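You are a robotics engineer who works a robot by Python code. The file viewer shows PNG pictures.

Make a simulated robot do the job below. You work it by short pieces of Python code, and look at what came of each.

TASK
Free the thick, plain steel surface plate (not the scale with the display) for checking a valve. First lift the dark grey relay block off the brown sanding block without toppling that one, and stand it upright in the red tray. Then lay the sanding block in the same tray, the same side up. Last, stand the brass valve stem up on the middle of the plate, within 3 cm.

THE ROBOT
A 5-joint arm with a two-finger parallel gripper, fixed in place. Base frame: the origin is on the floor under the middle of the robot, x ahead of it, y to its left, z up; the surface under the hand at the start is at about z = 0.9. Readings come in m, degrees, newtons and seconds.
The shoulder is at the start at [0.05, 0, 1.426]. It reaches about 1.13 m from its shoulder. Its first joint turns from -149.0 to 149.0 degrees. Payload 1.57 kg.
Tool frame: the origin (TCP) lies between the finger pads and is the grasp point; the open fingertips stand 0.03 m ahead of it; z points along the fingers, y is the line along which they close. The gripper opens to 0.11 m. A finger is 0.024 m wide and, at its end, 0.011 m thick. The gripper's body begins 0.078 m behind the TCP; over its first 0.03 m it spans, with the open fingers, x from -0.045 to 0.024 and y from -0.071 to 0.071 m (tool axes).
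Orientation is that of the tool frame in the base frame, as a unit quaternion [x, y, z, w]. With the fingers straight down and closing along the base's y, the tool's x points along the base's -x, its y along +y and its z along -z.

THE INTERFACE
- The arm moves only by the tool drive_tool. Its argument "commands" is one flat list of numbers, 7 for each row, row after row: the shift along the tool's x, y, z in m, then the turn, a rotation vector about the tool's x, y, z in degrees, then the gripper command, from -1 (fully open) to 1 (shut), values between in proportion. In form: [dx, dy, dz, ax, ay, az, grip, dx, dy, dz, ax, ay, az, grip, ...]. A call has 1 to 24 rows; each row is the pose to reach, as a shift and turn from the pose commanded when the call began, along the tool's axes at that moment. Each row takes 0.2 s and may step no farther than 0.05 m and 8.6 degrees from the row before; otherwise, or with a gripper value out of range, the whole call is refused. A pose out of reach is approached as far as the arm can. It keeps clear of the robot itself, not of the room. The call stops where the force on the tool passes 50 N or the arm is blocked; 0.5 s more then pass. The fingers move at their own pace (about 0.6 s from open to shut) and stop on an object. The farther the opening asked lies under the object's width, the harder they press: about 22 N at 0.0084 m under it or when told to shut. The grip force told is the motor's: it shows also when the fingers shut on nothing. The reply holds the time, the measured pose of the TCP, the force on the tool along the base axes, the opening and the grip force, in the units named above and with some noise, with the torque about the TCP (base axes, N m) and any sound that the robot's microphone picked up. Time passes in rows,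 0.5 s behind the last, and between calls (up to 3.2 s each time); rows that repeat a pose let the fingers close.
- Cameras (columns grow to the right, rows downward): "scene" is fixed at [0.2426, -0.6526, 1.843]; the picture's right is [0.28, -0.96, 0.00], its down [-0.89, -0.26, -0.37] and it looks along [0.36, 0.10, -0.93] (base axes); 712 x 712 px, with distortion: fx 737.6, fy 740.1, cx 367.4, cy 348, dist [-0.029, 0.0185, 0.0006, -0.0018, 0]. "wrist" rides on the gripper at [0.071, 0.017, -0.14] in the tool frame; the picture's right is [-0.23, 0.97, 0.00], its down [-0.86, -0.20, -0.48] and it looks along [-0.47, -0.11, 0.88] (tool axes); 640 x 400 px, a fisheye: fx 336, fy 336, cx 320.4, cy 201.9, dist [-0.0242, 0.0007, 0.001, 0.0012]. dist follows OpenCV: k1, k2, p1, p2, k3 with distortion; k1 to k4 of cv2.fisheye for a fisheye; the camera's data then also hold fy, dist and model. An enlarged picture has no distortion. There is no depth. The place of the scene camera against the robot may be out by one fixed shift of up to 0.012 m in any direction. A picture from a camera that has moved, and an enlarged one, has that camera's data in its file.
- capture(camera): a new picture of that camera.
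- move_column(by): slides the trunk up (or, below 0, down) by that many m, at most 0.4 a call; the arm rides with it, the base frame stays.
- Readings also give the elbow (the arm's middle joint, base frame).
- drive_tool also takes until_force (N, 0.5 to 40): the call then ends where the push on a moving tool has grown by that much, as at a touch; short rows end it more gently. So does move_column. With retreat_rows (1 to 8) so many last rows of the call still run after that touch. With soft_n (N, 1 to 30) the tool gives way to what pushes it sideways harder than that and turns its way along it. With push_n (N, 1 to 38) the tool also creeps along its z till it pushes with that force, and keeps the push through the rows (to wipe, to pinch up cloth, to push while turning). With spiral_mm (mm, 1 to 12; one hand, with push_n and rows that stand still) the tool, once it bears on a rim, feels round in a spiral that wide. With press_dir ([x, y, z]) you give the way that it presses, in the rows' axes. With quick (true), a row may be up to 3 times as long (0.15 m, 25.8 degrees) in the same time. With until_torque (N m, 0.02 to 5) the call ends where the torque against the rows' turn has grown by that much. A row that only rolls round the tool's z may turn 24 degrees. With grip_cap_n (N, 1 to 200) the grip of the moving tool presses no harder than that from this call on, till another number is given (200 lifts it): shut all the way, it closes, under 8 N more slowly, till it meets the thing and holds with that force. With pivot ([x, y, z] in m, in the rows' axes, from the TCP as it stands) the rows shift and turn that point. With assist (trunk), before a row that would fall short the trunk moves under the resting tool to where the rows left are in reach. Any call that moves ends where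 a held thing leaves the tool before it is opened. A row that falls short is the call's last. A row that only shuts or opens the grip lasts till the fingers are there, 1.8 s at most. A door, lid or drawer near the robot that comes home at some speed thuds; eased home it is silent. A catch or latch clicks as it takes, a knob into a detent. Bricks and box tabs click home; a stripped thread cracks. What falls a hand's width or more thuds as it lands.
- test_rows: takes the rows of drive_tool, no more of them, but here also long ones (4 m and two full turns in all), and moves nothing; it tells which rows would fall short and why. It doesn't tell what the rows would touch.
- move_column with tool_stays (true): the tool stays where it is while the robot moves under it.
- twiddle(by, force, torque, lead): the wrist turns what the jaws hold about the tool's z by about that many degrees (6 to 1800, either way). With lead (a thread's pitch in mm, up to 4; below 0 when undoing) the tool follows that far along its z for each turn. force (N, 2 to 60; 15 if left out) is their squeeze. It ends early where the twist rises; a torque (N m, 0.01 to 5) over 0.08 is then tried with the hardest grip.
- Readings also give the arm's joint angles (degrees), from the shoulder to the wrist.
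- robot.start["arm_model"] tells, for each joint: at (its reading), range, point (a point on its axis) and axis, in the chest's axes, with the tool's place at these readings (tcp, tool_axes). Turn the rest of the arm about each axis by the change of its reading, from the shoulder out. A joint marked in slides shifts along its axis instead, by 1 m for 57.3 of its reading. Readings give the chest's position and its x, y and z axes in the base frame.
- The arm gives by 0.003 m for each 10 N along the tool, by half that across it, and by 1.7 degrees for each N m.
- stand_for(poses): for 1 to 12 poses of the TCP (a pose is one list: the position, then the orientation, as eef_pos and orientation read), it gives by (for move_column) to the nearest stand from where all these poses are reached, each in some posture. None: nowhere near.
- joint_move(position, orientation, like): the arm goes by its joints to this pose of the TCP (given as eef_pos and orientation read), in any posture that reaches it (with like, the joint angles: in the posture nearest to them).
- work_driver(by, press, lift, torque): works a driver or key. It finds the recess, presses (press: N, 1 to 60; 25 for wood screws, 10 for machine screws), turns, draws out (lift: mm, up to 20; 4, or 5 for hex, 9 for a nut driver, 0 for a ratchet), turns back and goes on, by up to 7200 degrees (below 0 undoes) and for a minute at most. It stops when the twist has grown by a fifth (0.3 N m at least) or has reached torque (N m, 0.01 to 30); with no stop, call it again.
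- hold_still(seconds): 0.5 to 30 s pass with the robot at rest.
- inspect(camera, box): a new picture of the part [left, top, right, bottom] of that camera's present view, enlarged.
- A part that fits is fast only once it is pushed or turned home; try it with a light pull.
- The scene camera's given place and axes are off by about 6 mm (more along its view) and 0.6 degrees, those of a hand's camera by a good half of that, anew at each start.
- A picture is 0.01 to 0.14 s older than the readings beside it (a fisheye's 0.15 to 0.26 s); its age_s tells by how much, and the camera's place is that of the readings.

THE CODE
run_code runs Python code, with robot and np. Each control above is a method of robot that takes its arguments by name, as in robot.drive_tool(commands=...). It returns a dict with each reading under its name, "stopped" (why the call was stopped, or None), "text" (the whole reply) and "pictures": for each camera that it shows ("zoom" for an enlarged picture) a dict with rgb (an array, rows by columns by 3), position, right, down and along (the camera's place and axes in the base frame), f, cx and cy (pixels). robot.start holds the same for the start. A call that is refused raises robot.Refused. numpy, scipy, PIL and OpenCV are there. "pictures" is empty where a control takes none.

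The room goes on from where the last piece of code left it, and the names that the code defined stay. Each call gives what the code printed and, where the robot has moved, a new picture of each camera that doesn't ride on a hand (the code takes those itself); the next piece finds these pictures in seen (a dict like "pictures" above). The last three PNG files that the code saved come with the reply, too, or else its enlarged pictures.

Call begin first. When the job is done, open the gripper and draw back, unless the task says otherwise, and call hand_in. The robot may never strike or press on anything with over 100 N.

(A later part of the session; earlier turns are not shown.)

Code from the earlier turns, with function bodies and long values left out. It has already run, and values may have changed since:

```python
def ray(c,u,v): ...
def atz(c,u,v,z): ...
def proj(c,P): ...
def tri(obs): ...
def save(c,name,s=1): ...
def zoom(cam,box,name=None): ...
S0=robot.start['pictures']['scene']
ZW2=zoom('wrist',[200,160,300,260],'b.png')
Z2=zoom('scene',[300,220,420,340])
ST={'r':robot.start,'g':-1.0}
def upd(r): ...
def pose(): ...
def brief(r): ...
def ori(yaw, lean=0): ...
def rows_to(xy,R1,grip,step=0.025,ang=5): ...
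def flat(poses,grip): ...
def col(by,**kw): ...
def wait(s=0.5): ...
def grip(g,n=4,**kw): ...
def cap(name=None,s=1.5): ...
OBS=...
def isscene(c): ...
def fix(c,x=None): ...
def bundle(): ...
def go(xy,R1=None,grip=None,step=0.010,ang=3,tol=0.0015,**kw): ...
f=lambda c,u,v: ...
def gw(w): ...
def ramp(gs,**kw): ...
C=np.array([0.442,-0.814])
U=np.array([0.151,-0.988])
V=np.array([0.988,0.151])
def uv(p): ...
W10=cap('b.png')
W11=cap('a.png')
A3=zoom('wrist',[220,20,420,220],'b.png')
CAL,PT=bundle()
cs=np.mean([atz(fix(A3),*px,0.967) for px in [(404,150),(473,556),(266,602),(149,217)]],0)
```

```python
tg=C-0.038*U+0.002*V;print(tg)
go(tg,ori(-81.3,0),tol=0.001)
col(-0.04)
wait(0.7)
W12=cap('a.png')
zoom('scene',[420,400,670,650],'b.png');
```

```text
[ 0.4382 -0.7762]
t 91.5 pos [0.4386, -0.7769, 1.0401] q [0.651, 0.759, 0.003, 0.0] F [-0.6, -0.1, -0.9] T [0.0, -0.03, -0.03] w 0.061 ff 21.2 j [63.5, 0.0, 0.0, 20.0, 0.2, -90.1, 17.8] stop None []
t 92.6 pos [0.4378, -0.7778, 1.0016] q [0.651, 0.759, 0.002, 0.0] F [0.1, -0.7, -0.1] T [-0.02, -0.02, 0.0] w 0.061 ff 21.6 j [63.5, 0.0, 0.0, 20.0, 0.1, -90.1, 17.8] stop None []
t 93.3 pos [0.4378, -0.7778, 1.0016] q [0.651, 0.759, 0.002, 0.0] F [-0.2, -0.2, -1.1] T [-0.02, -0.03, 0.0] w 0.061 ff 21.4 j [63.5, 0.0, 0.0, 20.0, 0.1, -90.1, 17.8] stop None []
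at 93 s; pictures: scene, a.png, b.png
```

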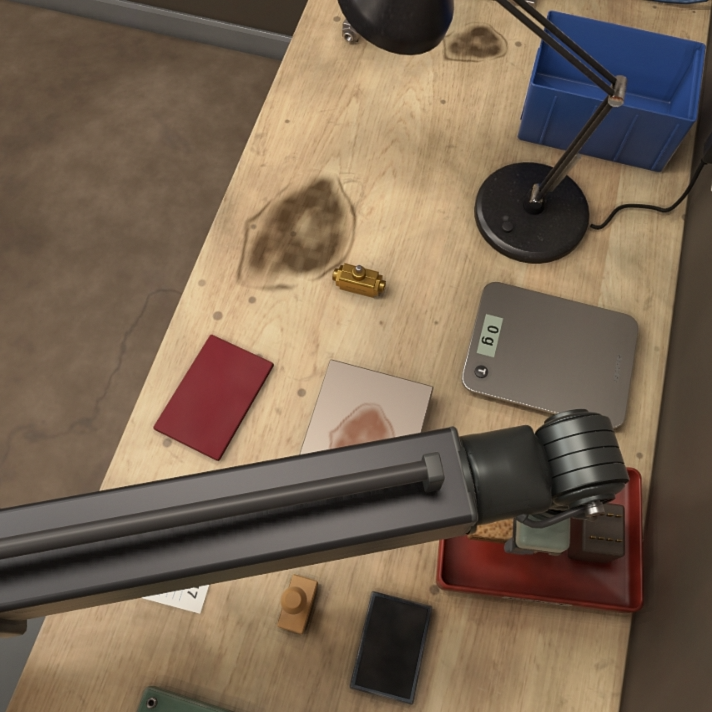

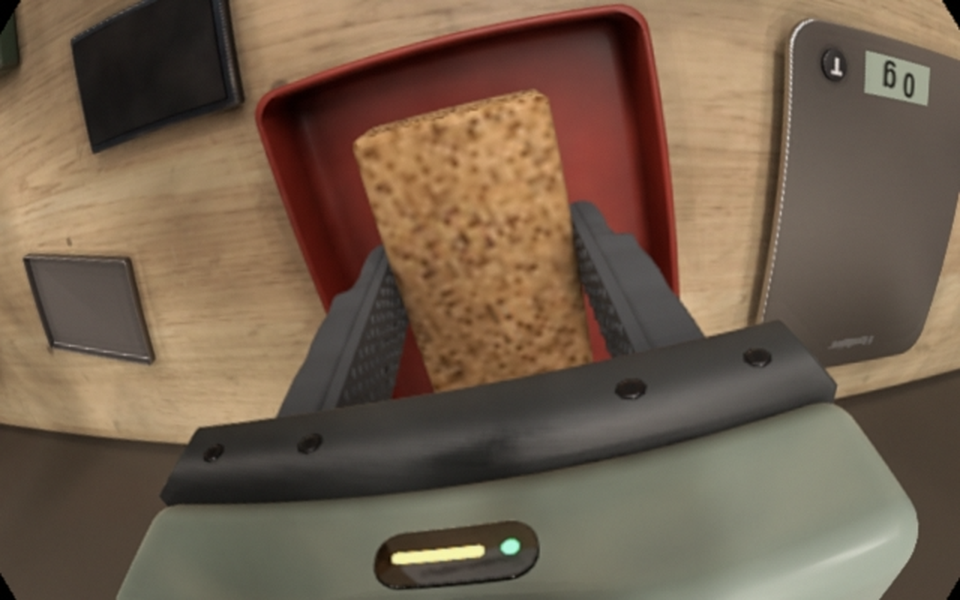

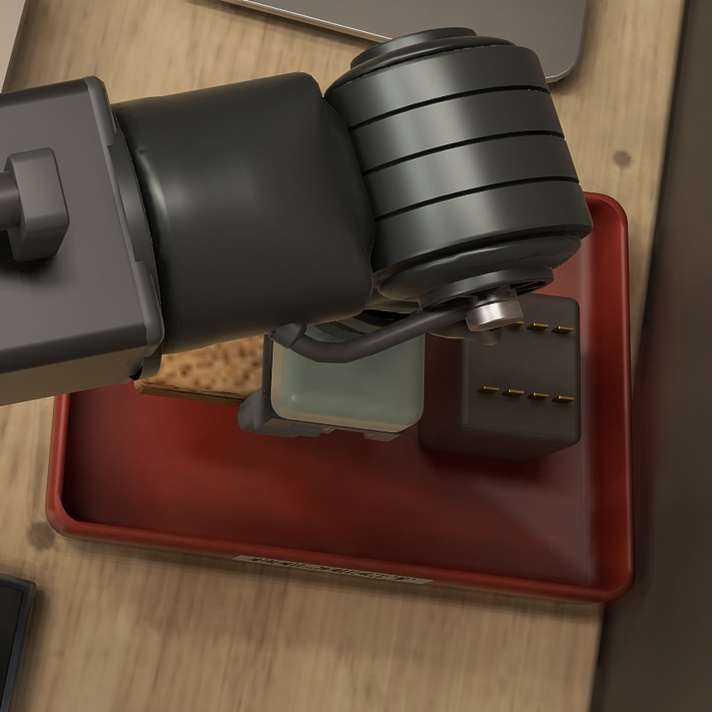

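```python
near=uv(atz(*f(W12,450,45),0.935));rel=uv(atz(*f(W10,455,50),0.903));t=uv(pose()[0])
print('near wall',near,'relay face',rel,'tcp',t)
assert t[0]-0.055-near[0]>0.01 and rel[0]-t[0]-0.055>0.01
col(0.948-pose()[0][2],until_force=3)
cap('a.png')
r=col(-0.015,until_force=2.5)
wait(1)
cap('b.png');
```

```text
near wall [-0.1149  0.0042] relay face [ 0.0417 -0.0002] tcp [-0.0364  0.0013]
t 97.1 pos [0.4372, -0.7777, 0.9488] q [0.651, 0.759, -0.002, -0.002] F [0.8, -0.4, -0.4] T [-0.01, 0.01, 0.04] w 0.061 ff 22.0 j [63.4, 0.0, 0.0, 20.0, -0.3, -90.2, 17.9] stop None []
t 98.5 pos [0.437, -0.7768, 0.9407] q [0.651, 0.759, -0.002, -0.001] F [0.2, -0.7, 2.3] T [0.01, -0.05, 0.01] w 0.061 ff 22.0 j [63.5, 0.0, 0.0, 20.0, -0.2, -90.1, 17.9] stop the force on the tool changed by as much as was asked; the commanded pose is now the measured one []
t 99.5 pos [0.437, -0.7768, 0.9407] q [0.651, 0.759, -0.002, -0.001] F [0.2, -0.1, 0.5] T [0.02, -0.05, -0.02] w 0.061 ff 22.2 j [63.4, 0.0, 0.0, 20.0, -0.2, -90.1, 17.9] stop None []
at 99 s; pictures: scene, a.png, b.png
```

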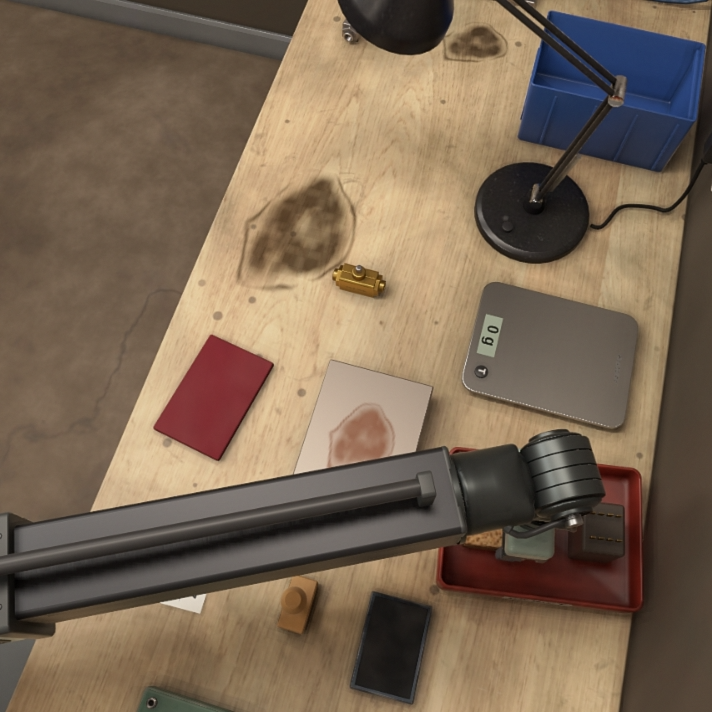

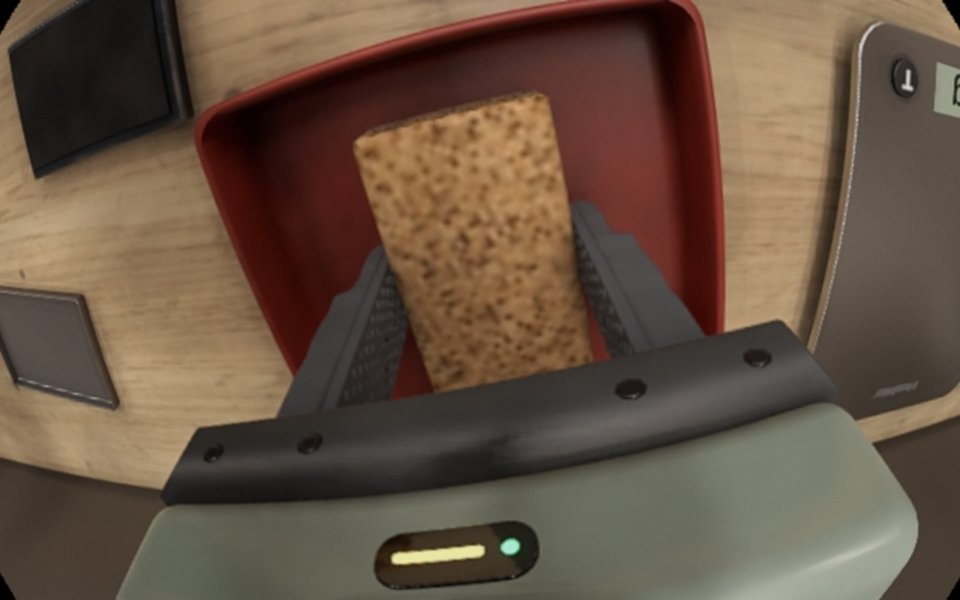

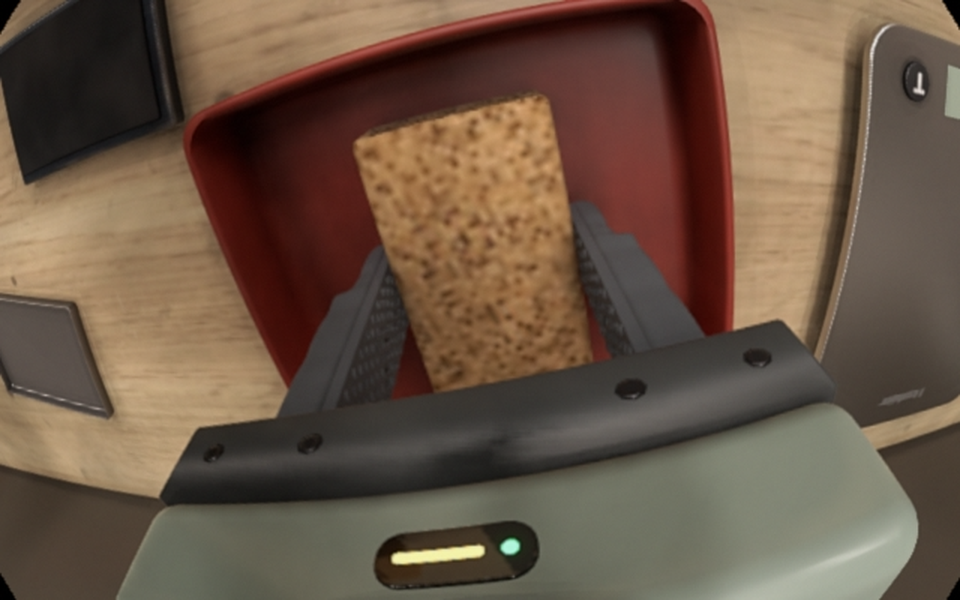

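```python
ramp([gw(0.05),gw(0.057),gw(0.062),gw(0.068),gw(0.076),gw(0.085),gw(0.085),gw(0.085)])
col(0.05,until_force=5)
col(0.10)
wait()
cap('a.png')
go((0.52,-0.55),ori(-90,0),grip=-1)
wait()
W13=cap('b.png')
zoom('scene',[300,0,520,110],'c.png');
```

```text
t 102.2 pos [0.437, -0.7769, 0.9408] q [0.651, 0.759, -0.002, -0.001] F [-1.0, 0.2, 0.9] T [-0.01, -0.03, -0.02] w 0.0849 ff 0.1 j [63.5, 0.0, 0.0, 20.0, -0.1, -90.1, 17.9] stop None []
t 105.8 pos [0.4373, -0.7782, 0.9899] q [0.651, 0.759, -0.002, -0.001] F [0.6, 0.4, 0.3] T [-0.02, 0.01, -0.01] w 0.0849 ff 0.1 j [63.5, 0.0, 0.0, 20.0, -0.1, -90.1, 17.8] stop None []
t 107.5 pos [0.438, -0.7775, 1.09] q [0.651, 0.759, -0.002, -0.001] F [-0.7, -0.4, 0.1] T [-0.01, 0.02, 0.0] w 0.0849 ff 0.1 j [63.5, 0.0, 0.0, 20.0, -0.2, -90.1, 17.9] stop None []
t 108.0 pos [0.4378, -0.7774, 1.0901] q [0.651, 0.759, -0.002, -0.001] F [0.0, -0.2, -0.8] T [0.01, -0.03, -0.02] w 0.0849 ff 0.0 j [63.5, 0.0, 0.0, 20.0, -0.1, -90.1, 17.8] stop None []
t 114.8 pos [0.5203, -0.5506, 1.09] q [0.706, 0.708, 0.001, 0.002] F [0.0, 0.0, 0.2] T [0.02, -0.01, -0.02] w 0.1101 ff 0.1 j [49.5, 0.0, 0.0, 11.6, 0.1, -89.8, 40.6] stop None []
t 115.3 pos [0.5201, -0.5508, 1.09] q [0.706, 0.708, 0.002, 0.001] F [0.6, 0.2, -0.1] T [0.03, 0.01, 0.01] w 0.1101 ff 0.1 j [49.5, 0.0, 0.0, 11.6, 0.2, -89.8, 40.5] stop None []
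at 115 s; pictures: scene, a.png, b.png, c.png
```

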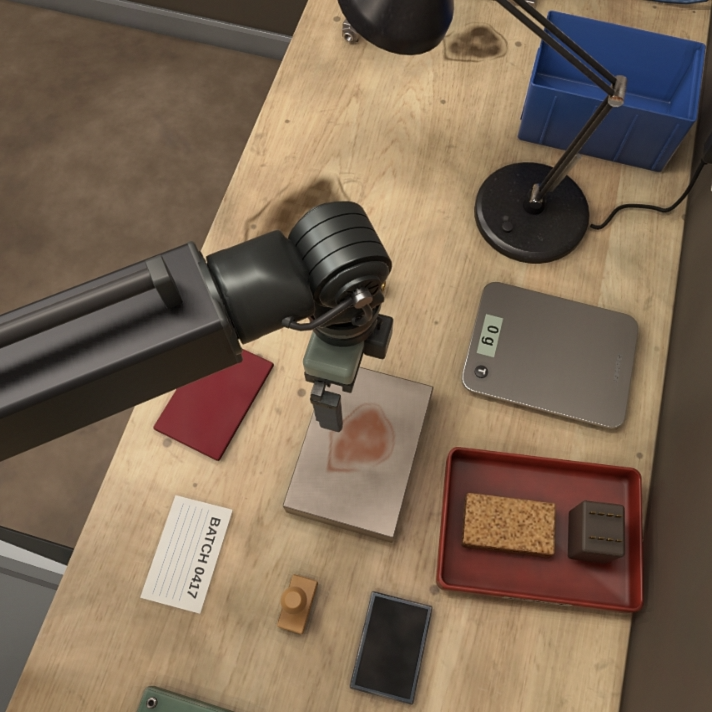

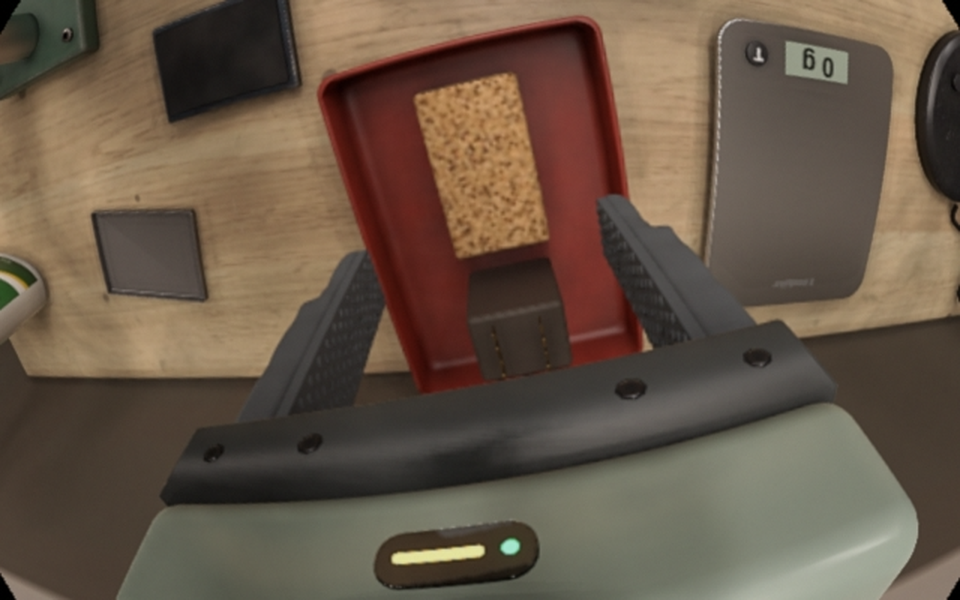

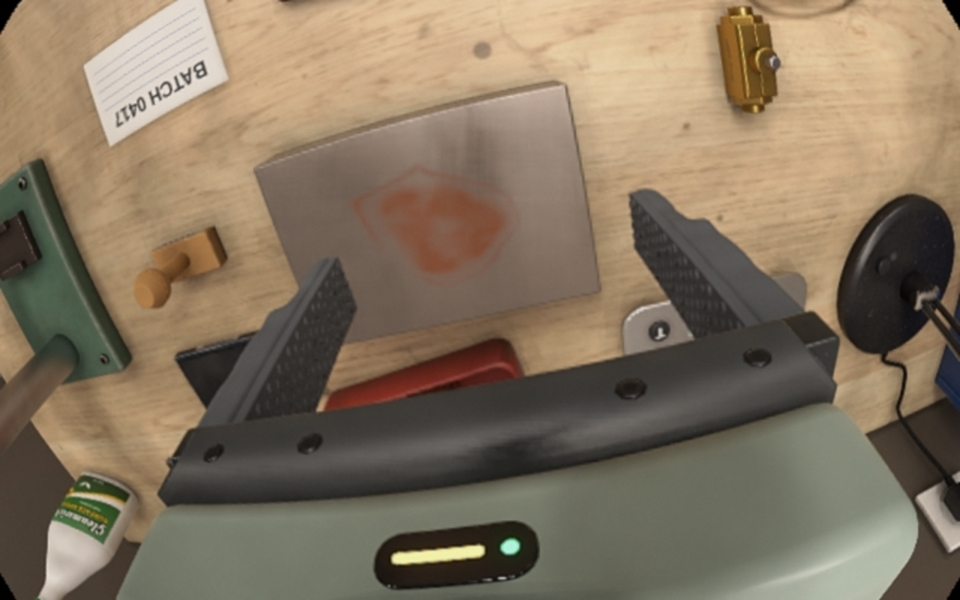

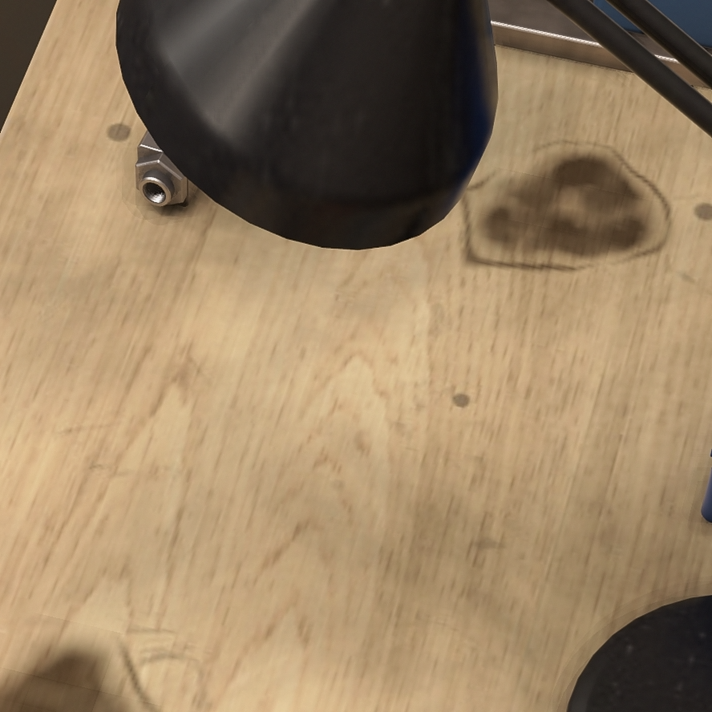

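```python
A4=zoom('wrist',[450,0,550,100])
save(A4,'c.png')
go((0.47,-0.45),ori(0,0))
R1=ori(0,60)
print(robot.test_rows(commands=flat(rows_to((0.60,-0.45),R1,-1,0.02,5),-1))['text'])
go((0.60,-0.45),R1)
wait()
W14=cap('a.png')
```

```text
t 124.3 pos [0.4695, -0.4496, 1.0909] q [-0.001, 1.0, 0.001, 0.001] F [-0.4, -0.8, 0.0] T [-0.03, 0.0, 0.0] w 0.1101 ff 0.0 j [47.0, 0.0, 0.0, 5.5, 0.1, -90.1, -47.3] stop None []
every row is in reach
t 130.8 pos [0.6001, -0.4494, 1.208] q [0.0, 0.867, 0.002, 0.499] F [-0.3, -0.2, 1.0] T [0.0, -0.01, 0.01] w 0.1101 ff 0.0 j [52.5, 0.0, 0.0, 2.7, 53.8, -58.3, -68.8] stop None []
t 131.3 pos [0.6002, -0.4495, 1.2082] q [0.001, 0.866, 0.001, 0.5] F [-0.4, -0.1, 0.3] T [0.0, 0.02, 0.01] w 0.1101 ff 0.1 j [52.5, 0.0, 0.0, 2.7, 53.9, -58.3, -68.9] stop None []
at 131 s; pictures: scene, c.png, a.png
```

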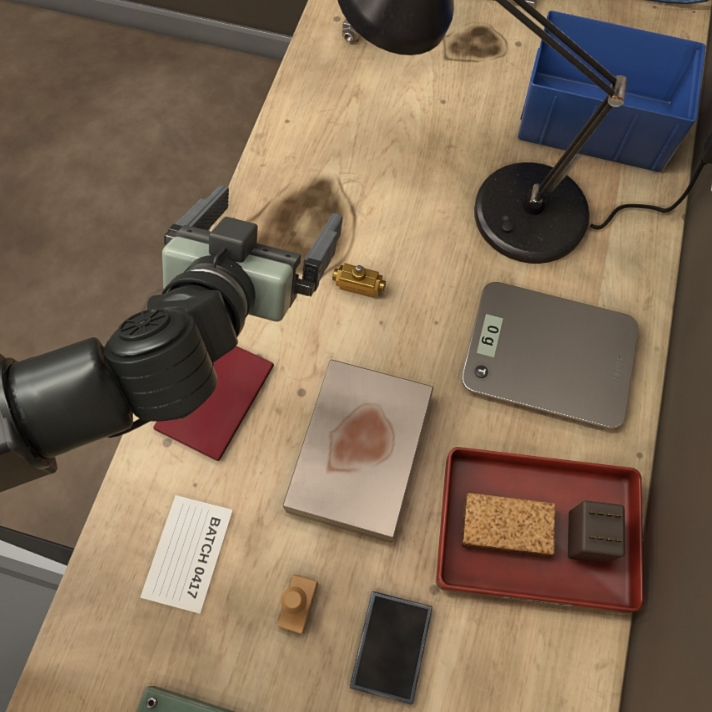

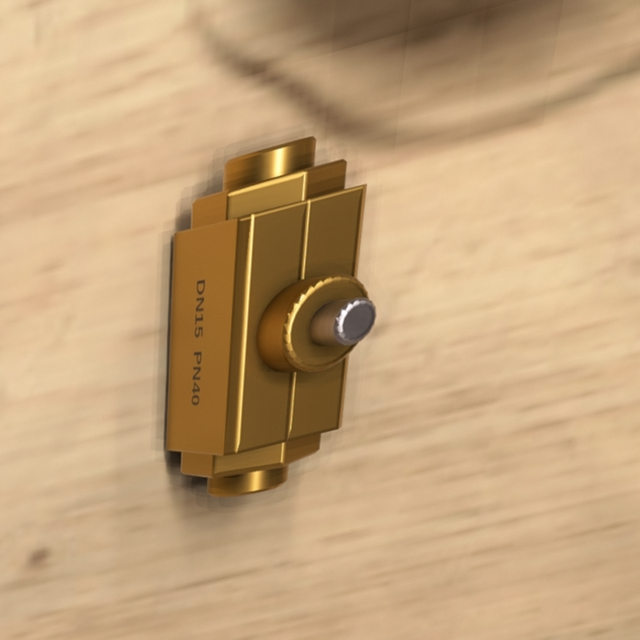

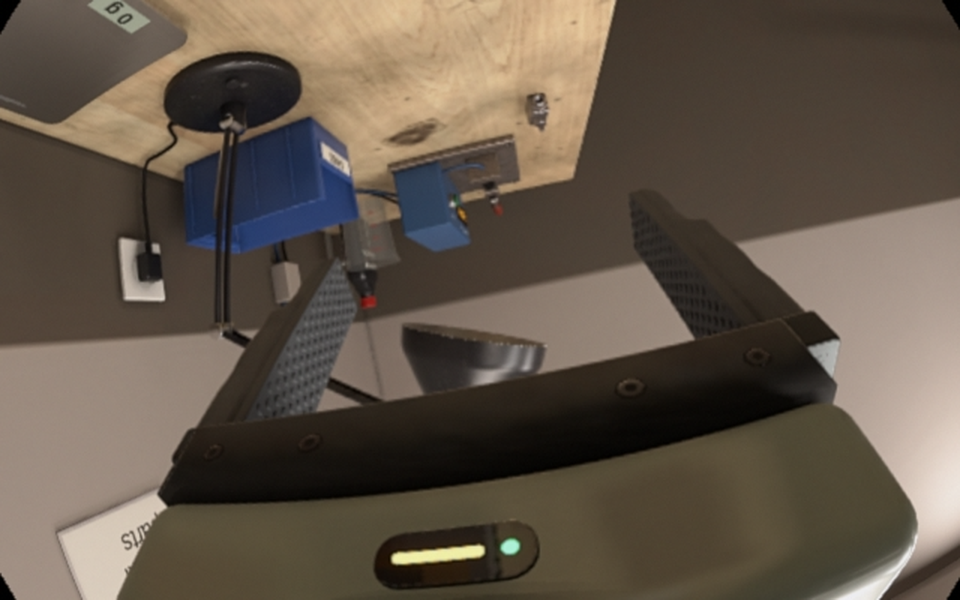

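```python
print('shade centre',tri([f(W14,474,335),(fix(S0),396,2)]))
print('shade -y',tri([f(W14,403,326),(fix(S0),452,15)]))
print('shade +y',tri([f(W14,546,346),(fix(S0),339,-5)]))
print('shade near',tri([f(W14,455,330),(fix(S0),400,54)]))
OBS['stem'].append((A4,358,320));OBS['c-+'].append((A4,252,215));OBS['c++'].append((A4,366,185));OBS['b-+'].append((A4,174,234))
OBS['c--']=[(Z2,437,394),(A4,238,450)];OBS['c+-']=[(Z2,466,307),(A4,340,429),(ZW2,231,416)];OBS['b--']=[(Z2,436,461),(A4,167,451)]
CAL,PT=bundle()
for k in ['stem','c-+','c++','c--','c+-','b-+','b--','p1','p2','p3','p4']: print(k,PT[k])
```

```text
shade centre (array([ 0.9024, -0.4973,  1.2281]), [0.00014009839203524448, 0.00014009839203530048])
shade -y (array([ 0.9201, -0.563 ,  1.2079]), [0.004091871471216928, 0.0040918714712169695])
shade +y (array([ 0.874 , -0.437 ,  1.2482]), [0.0025814477323814686, 0.0025814477323814642])
shade near (array([ 0.8439, -0.511 ,  1.217 ]), [0.007386539294761046, 0.007386539294760847])
cal [-0.0091  0.0016  0.0094  0.0163  0.0098  0.0051 -0.0033  0.0001 -0.0021
 -0.0026  0.0018  0.0018] rms 0.66125572337003
stem [ 0.7127 -0.5065  0.9531]
c-+ [ 0.7007 -0.482   0.9313]
c++ [ 0.7263 -0.482   0.9296]
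c-- [ 0.7016 -0.5311  0.9309]
c+- [ 0.725  -0.5317  0.9315]
b-+ [ 0.6991 -0.4821  0.9015]
b-- [ 0.6987 -0.532   0.9024]
p1 [ 0.5789 -0.5065  0.9397]
p2 [ 0.579  -0.6443  0.9378]
p3 [ 0.3816 -0.6436  0.9396]
p4 [ 0.3817 -0.5065  0.9403]
at 131 s; pictures: none, as the robot has not moved
```

```python
go((0.50,-0.45),ori(0,0))
go((0.60,-0.48),ori(-90,0),grip=gw(0.07))
col(1.02-pose()[0][2])
go((0.7128,-0.5067),ori(-90,0),tol=0.001,step=0.007)
wait()
W15=cap('a.png')
A5=zoom('wrist',[250,70,390,210],'b.png')
for k in ['stem','c-+','c++','c--','c+-']: print(k,proj(fix(A5),PT[k]))
```

```text
t 138.1 pos [0.5008, -0.4499, 1.0902] q [0.001, 1.0, 0.003, -0.002] F [-0.3, 0.0, 0.3] T [0.01, 0.05, 0.0] w 0.1101 ff 0.0 j [45.0, 0.0, 0.0, 6.8, 0.1, -90.4, -45.0] stop None []
t 146.8 pos [0.6011, -0.4809, 1.0891] q [0.707, 0.707, 0.002, -0.002] F [-0.4, 0.0, 0.3] T [0.0, -0.02, -0.02] w 0.07 ff 0.1 j [41.3, 0.0, 0.0, 12.1, 0.2, -90.2, 48.7] stop None []
t 148.1 pos [0.5998, -0.4816, 1.0209] q [0.707, 0.708, 0.002, -0.002] F [0.7, 0.1, -0.4] T [0.0, 0.0, 0.03] w 0.07 ff 0.0 j [41.2, 0.0, 0.0, 12.1, 0.2, -90.2, 48.7] stop None []
t 154.0 pos [0.7125, -0.5072, 1.0216] q [0.709, 0.705, -0.004, 0.0] F [0.0, -0.4, -0.5] T [0.03, 0.03, 0.0] w 0.07 ff 0.1 j [37.4, 0.0, 0.0, 18.0, -0.3, -90.0, 52.9] stop None []
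t 154.5 pos [0.7127, -0.5073, 1.0215] q [0.709, 0.705, -0.004, 0.0] F [0.4, -0.5, 0.1] T [0.01, 0.0, 0.01] w 0.07 ff 0.0 j [37.4, 0.0, 0.0, 18.0, -0.3, -90.0, 52.9] stop None []
stem [[338.3613 359.2849]]
c-+ [[230.206 188.061]]
c++ [[385.2014 147.9123]]
c-- [[307.4467 460.4761]]
c+- [[438.5219 436.2906]]
at 155 s; pictures: scene, a.png, b.png
```

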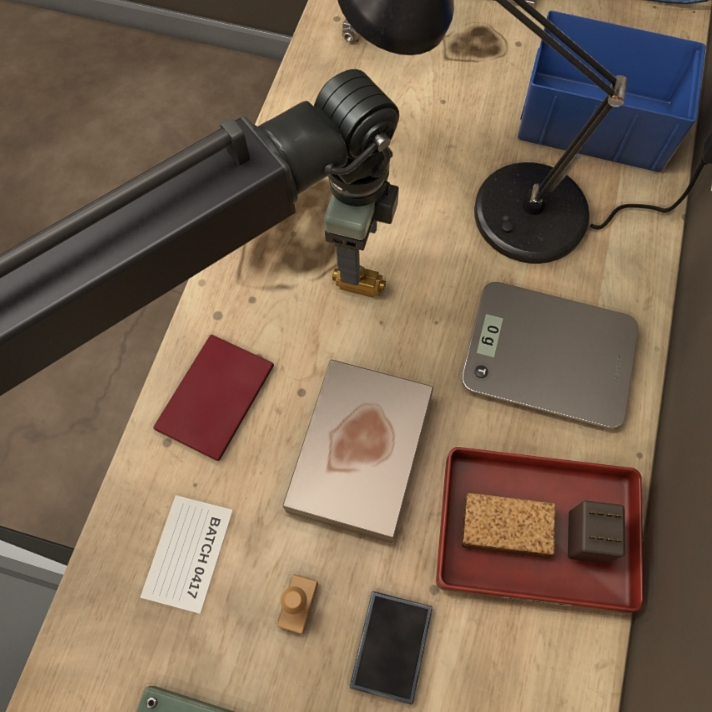

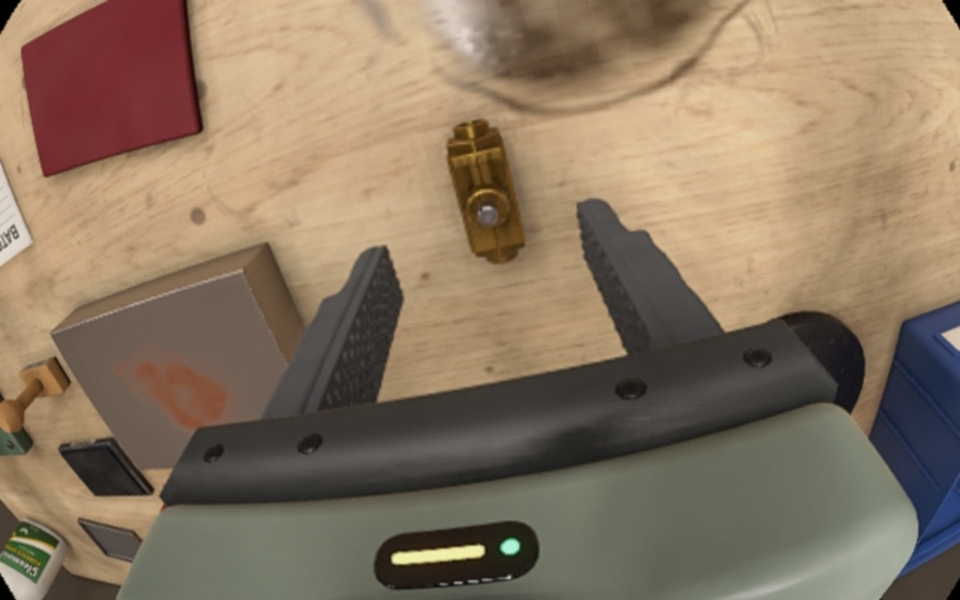

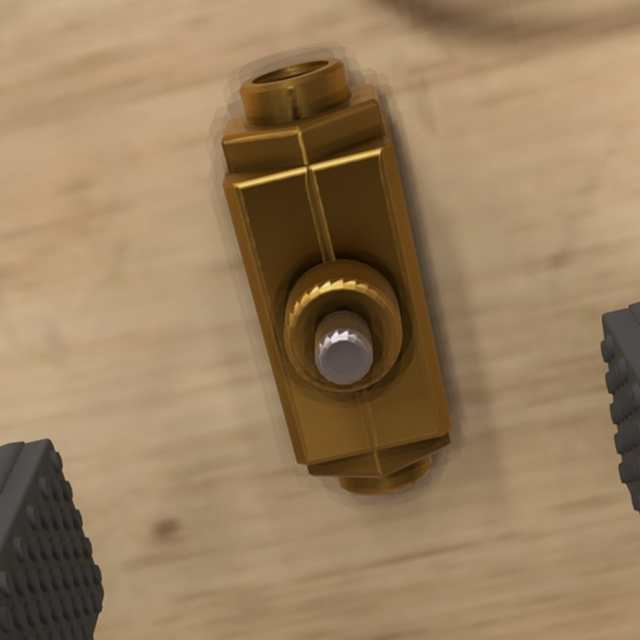

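```python
col(-0.04)
col(0.936-pose()[0][2],until_force=3)
wait()
cap('a.png')
ramp([gw(0.042)]*2)
ramp([gw(0.036),gw(0.032),gw(0.028),gw(0.024),gw(0.018),1,1])
wait()
cap('b.png');
```

```text
t 155.4 pos [0.7124, -0.5076, 0.9804] q [0.709, 0.705, -0.004, 0.0] F [0.1, 0.3, -0.1] T [0.02, 0.0, 0.03] w 0.07 ff 0.0 j [37.4, 0.0, 0.0, 18.0, -0.3, -90.0, 52.9] stop None []
t 158.7 pos [0.713, -0.5071, 0.9364] q [0.709, 0.705, -0.004, 0.0] F [0.4, -0.4, 0.1] T [-0.01, 0.0, 0.01] w 0.07 ff 0.0 j [37.4, 0.0, 0.0, 18.0, -0.3, -90.0, 52.9] stop None []
t 159.2 pos [0.7131, -0.507, 0.9365] q [0.709, 0.705, -0.004, 0.0] F [0.0, 0.4, 0.3] T [0.02, 0.0, -0.03] w 0.07 ff 0.1 j [37.3, 0.0, 0.0, 18.0, -0.3, -90.0, 52.9] stop None []
t 159.9 pos [0.7131, -0.507, 0.9365] q [0.709, 0.705, -0.004, 0.0] F [0.3, -0.7, -0.6] T [-0.02, 0.02, -0.01] w 0.0419 ff 0.0 j [37.3, 0.0, 0.0, 18.0, -0.3, -90.0, 52.9] stop None []
t 161.9 pos [0.7134, -0.507, 0.9364] q [0.708, 0.706, -0.002, 0.0] F [0.0, -1.1, 0.5] T [-0.01, 0.0, 0.04] w 0.028 ff 21.6 j [37.4, 0.0, 0.0, 18.0, -0.2, -89.9, 52.9] stop None []
t 162.4 pos [0.7134, -0.507, 0.9364] q [0.708, 0.706, -0.002, 0.0] F [0.1, 1.1, -0.5] T [-0.02, -0.02, 0.02] w 0.028 ff 21.0 j [37.4, 0.0, 0.0, 18.0, -0.2, -89.9, 52.9] stop None []
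at 162 s; pictures: scene, a.png, b.png
```

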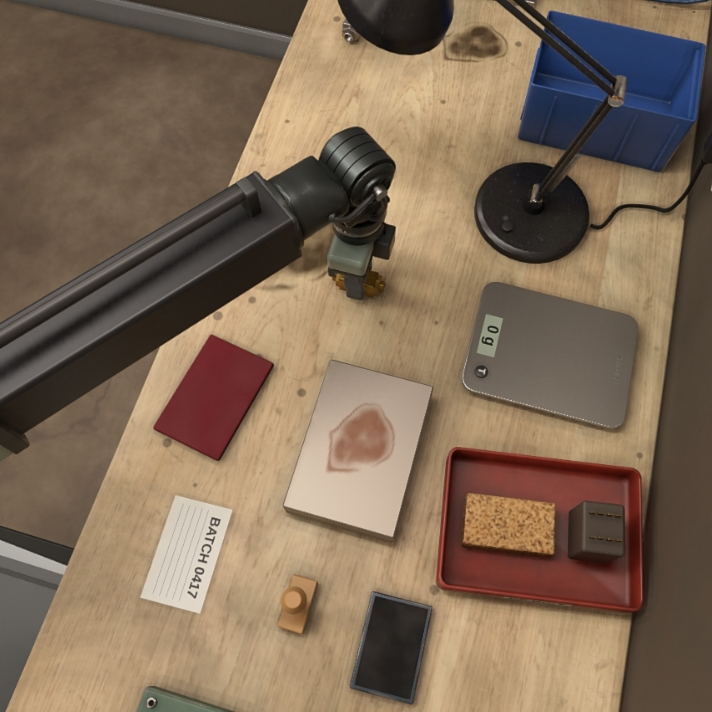

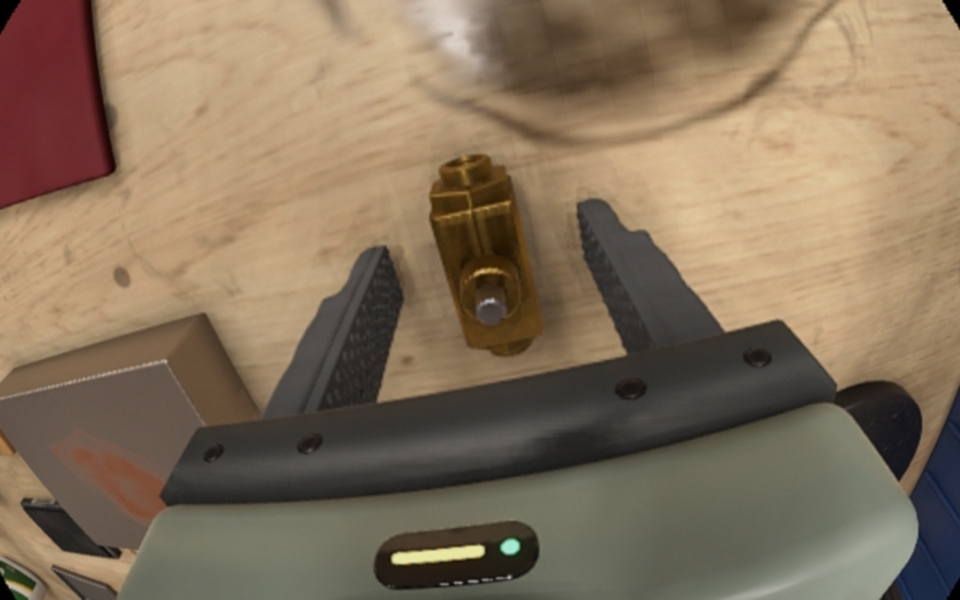

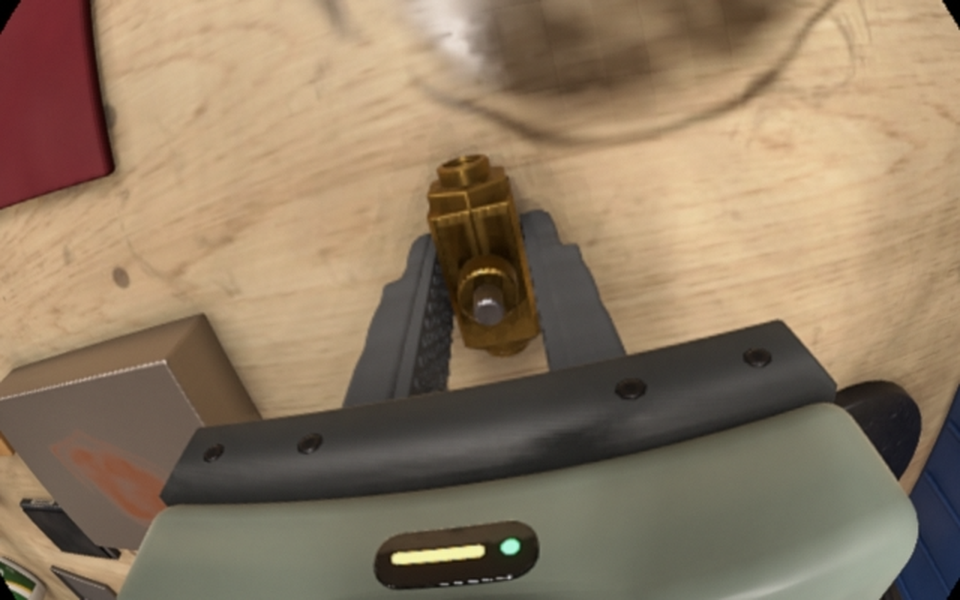

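```python
col(0.015,until_force=12)
col(0.06)
wait(1)
cap('a.png')
pc=np.mean([PT[k] for k in ['p1','p2','p3','p4']],0);print(pc)
assert ST['r']['width']>0.025
go(pc[:2],ori(-90,0),tol=0.0012,step=0.008)
wait(1)
cap('b.png');
```

```text
t 163.9 pos [0.713, -0.5076, 0.9539] q [0.708, 0.706, -0.002, 0.0] F [-0.5, -0.2, -4.3] T [-0.03, 0.01, 0.01] w 0.028 ff 21.6 j [37.4, 0.0, 0.0, 18.0, -0.2, -89.9, 52.8] stop None []
t 165.2 pos [0.7131, -0.5078, 1.0136] q [0.708, 0.706, -0.002, 0.0] F [0.3, -0.3, -4.3] T [0.03, 0.01, -0.01] w 0.028 ff 21.7 j [37.4, 0.0, 0.0, 18.0, -0.2, -89.9, 52.8] stop None []
t 166.2 pos [0.713, -0.5077, 1.0137] q [0.708, 0.706, -0.002, 0.0] F [0.0, -0.4, -3.9] T [-0.03, 0.02, 0.02] w 0.028 ff 21.5 j [37.4, 0.0, 0.0, 18.0, -0.2, -89.9, 52.8] stop None []
[ 0.4803 -0.5752  0.9394]
t 174.6 pos [0.4814, -0.5753, 1.0129] q [0.706, 0.708, 0.0, -0.001] F [0.0, -0.9, -4.8] T [-0.03, -0.03, -0.02] w 0.028 ff 21.8 j [53.2, 0.0, 0.0, 11.4, 0.0, -90.1, 36.7] stop None []
t 175.6 pos [0.4816, -0.5754, 1.0129] q [0.706, 0.708, 0.0, -0.001] F [0.9, 0.1, -3.6] T [-0.01, 0.01, 0.01] w 0.028 ff 21.5 j [53.2, 0.0, 0.0, 11.4, 0.0, -90.1, 36.7] stop None []
at 176 s; pictures: scene, a.png, b.png
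```

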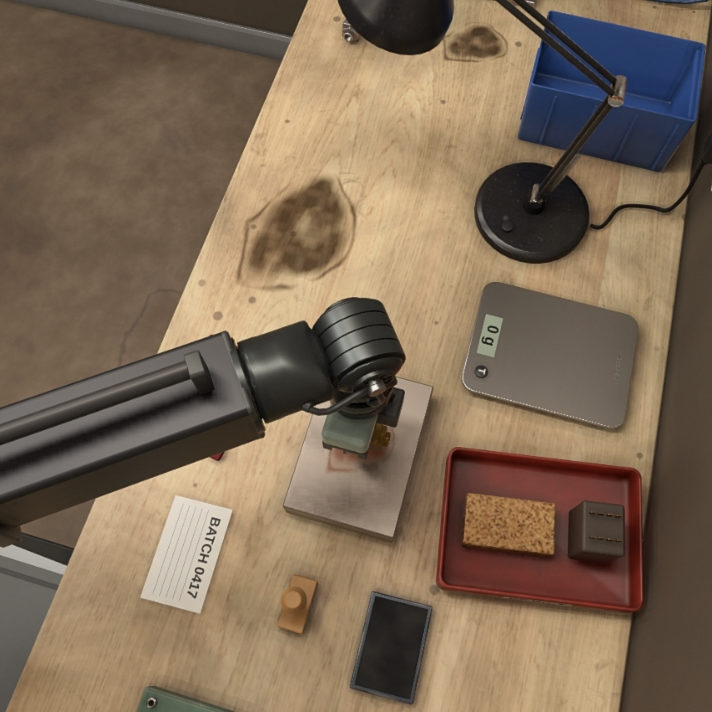

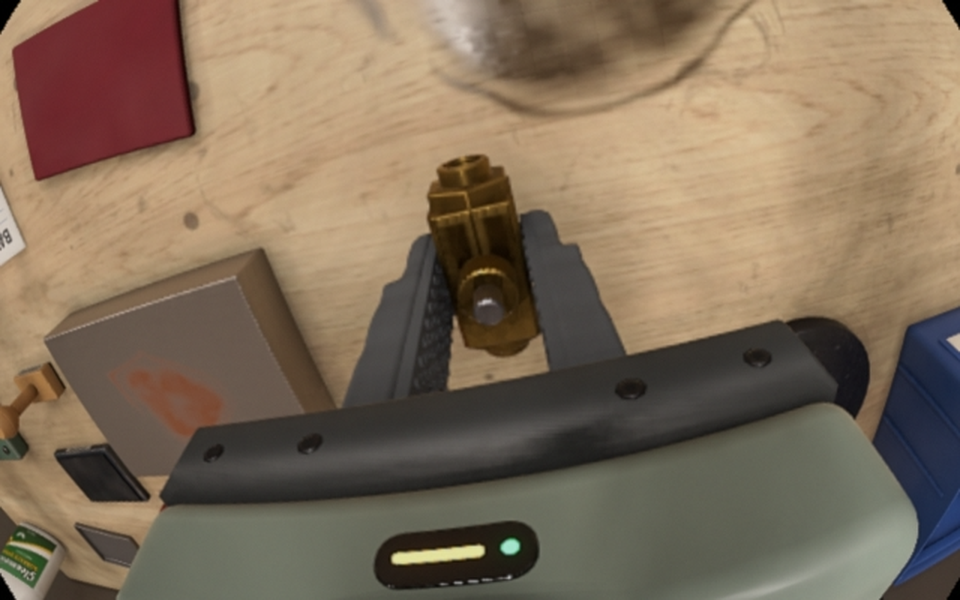

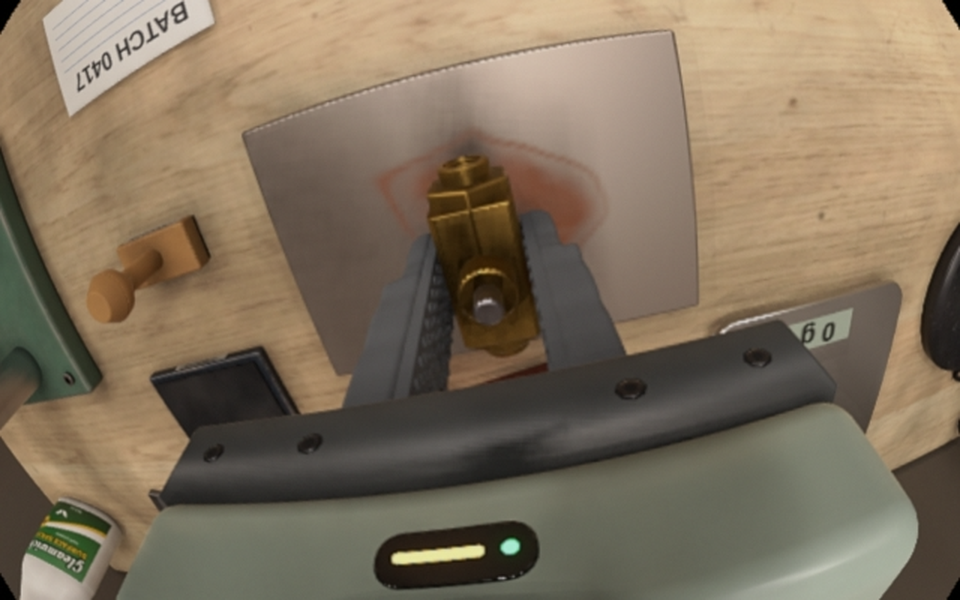

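```python
col(0.984-pose()[0][2],until_force=4)
col(-0.014,until_force=3.5)
r=wait(1)
for i in range(4):
    if r['force'][2]>-1.2: break
    col(-0.0008); r=wait(1)
cap('a.png');
```

```text
t 178.1 pos [0.4823, -0.5741, 0.9833] q [0.706, 0.708, 0.0, -0.001] F [0.4, -0.3, -4.1] T [-0.06, 0.04, -0.02] w 0.028 ff 22.1 j [53.2, 0.0, 0.0, 11.4, 0.0, -90.1, 36.7] stop None []
t 179.4 pos [0.4796, -0.5746, 0.9789] q [0.706, 0.708, 0.0, -0.001] F [0.4, -0.2, -4.8] T [0.0, -0.02, -0.01] w 0.028 ff 21.8 j [53.2, 0.0, 0.0, 11.4, 0.0, -90.1, 36.7] stop the force on the tool changed by as much as was asked; the commanded pose is now the measured one []
t 180.4 pos [0.4798, -0.5748, 0.9787] q [0.706, 0.708, 0.0, -0.001] F [0.4, 0.3, -4.8] T [-0.01, -0.03, -0.04] w 0.028 ff 22.1 j [53.2, 0.0, 0.0, 11.4, 0.0, -90.1, 36.7] stop None []
t 180.9 pos [0.4792, -0.5757, 0.9781] q [0.706, 0.708, 0.0, -0.001] F [-0.8, -0.1, -3.3] T [-0.03, -0.03, 0.02] w 0.028 ff 22.1 j [53.2, 0.0, 0.0, 11.4, 0.0, -90.1, 36.7] stop None []
t 181.9 pos [0.4792, -0.5756, 0.9782] q [0.706, 0.708, 0.0, -0.001] F [-0.6, -0.2, -3.7] T [0.01, -0.05, 0.0] w 0.028 ff 22.2 j [53.2, 0.0, 0.0, 11.4, 0.0, -90.1, 36.7] stop None []
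t 182.5 pos [0.4798, -0.5738, 0.9776] q [0.706, 0.708, 0.0, -0.001] F [0.9, 0.4, -3.9] T [-0.01, 0.03, 0.02] w 0.028 ff 22.4 j [53.2, 0.0, 0.0, 11.4, 0.0, -90.1, 36.7] stop None []
t 183.5 pos [0.4799, -0.5739, 0.9775] q [0.706, 0.708, 0.0, -0.001] F [0.1, -0.4, -4.1] T [0.0, 0.02, -0.01] w 0.028 ff 21.3 j [53.2, 0.0, 0.0, 11.4, 0.0, -90.1, 36.7] stop None []
t 184.0 pos [0.4797, -0.5736, 0.9773] q [0.706, 0.708, 0.0, 0.0] F [0.2, -0.8, 12.3] T [-0.16, -0.06, 0.02] w 0.028 ff 22.0 j [53.1, 0.0, 0.0, 11.4, 0.0, -90.0, 36.7] stop None []
t 185.0 pos [0.4797, -0.5736, 0.9773] q [0.706, 0.708, 0.0, 0.0] F [0.5, -1.1, 18.7] T [-0.02, 0.0, -0.02] w 0.028 ff 22.1 j [53.2, 0.0, 0.0, 11.4, 0.0, -90.0, 36.7] stop None []
at 185 s; pictures: scene, a.png
```

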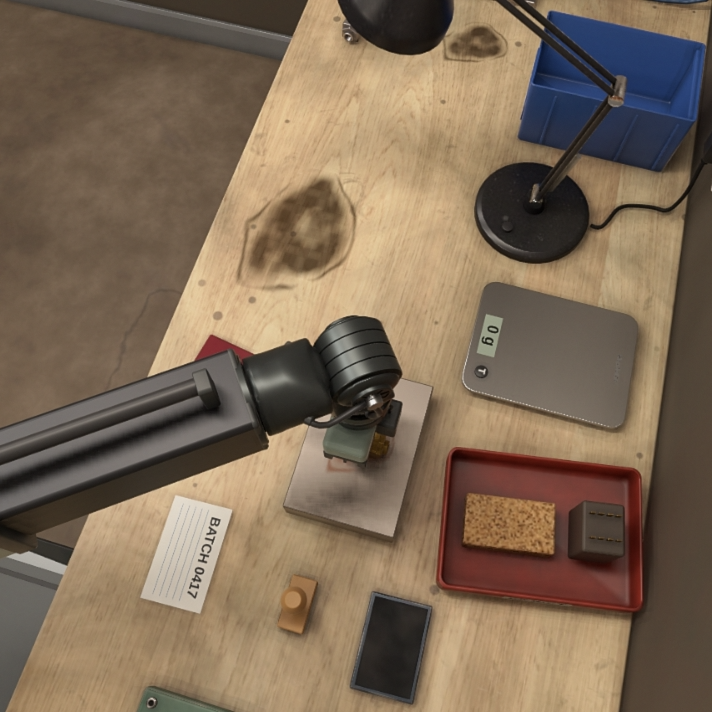

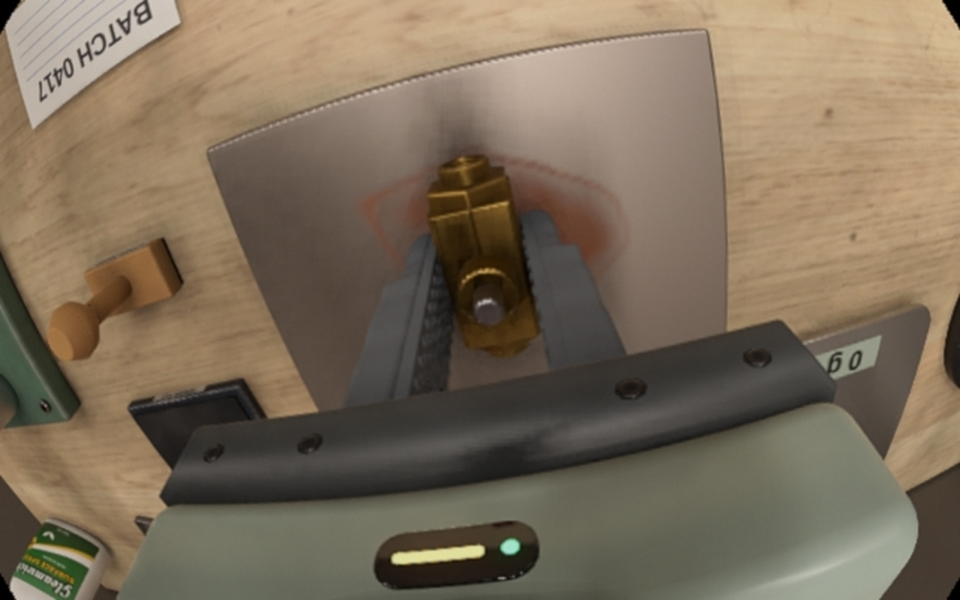

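```python
ramp([gw(0.018),gw(0.024),gw(0.029),gw(0.035),gw(0.045),gw(0.06),gw(0.07),gw(0.07)])
col(0.06,until_force=5)
col(0.09)
wait()
W16=cap('a.png')
A6=zoom('wrist',[220,0,420,200],'b.png')
```

```text
t 187.8 pos [0.4812, -0.5747, 0.9762] q [0.706, 0.708, 0.0, 0.0] F [-0.4, -0.4, 0.2] T [-0.01, -0.01, 0.03] w 0.0698 ff 0.0 j [53.2, 0.0, 0.0, 11.3, 0.0, -90.0, 36.7] stop None []
t 192.1 pos [0.4811, -0.5755, 1.0357] q [0.706, 0.708, 0.0, 0.0] F [0.6, 1.6, -0.3] T [-0.01, 0.03, -0.02] w 0.0698 ff 0.0 j [53.2, 0.0, 0.0, 11.4, 0.0, -90.0, 36.7] stop None []
t 193.6 pos [0.4811, -0.5749, 1.1286] q [0.706, 0.708, 0.0, 0.0] F [0.2, -0.4, -0.3] T [-0.01, 0.02, 0.0] w 0.0698 ff 0.1 j [53.2, 0.0, 0.0, 11.4, 0.0, -90.0, 36.7] stop None []
t 194.1 pos [0.481, -0.5748, 1.1286] q [0.706, 0.708, 0.0, 0.0] F [-0.2, -0.2, 0.2] T [0.02, 0.02, -0.02] w 0.0698 ff 0.1 j [53.2, 0.0, 0.0, 11.4, 0.0, -90.0, 36.7] stop None []
at 194 s; pictures: scene, a.png, b.png
```

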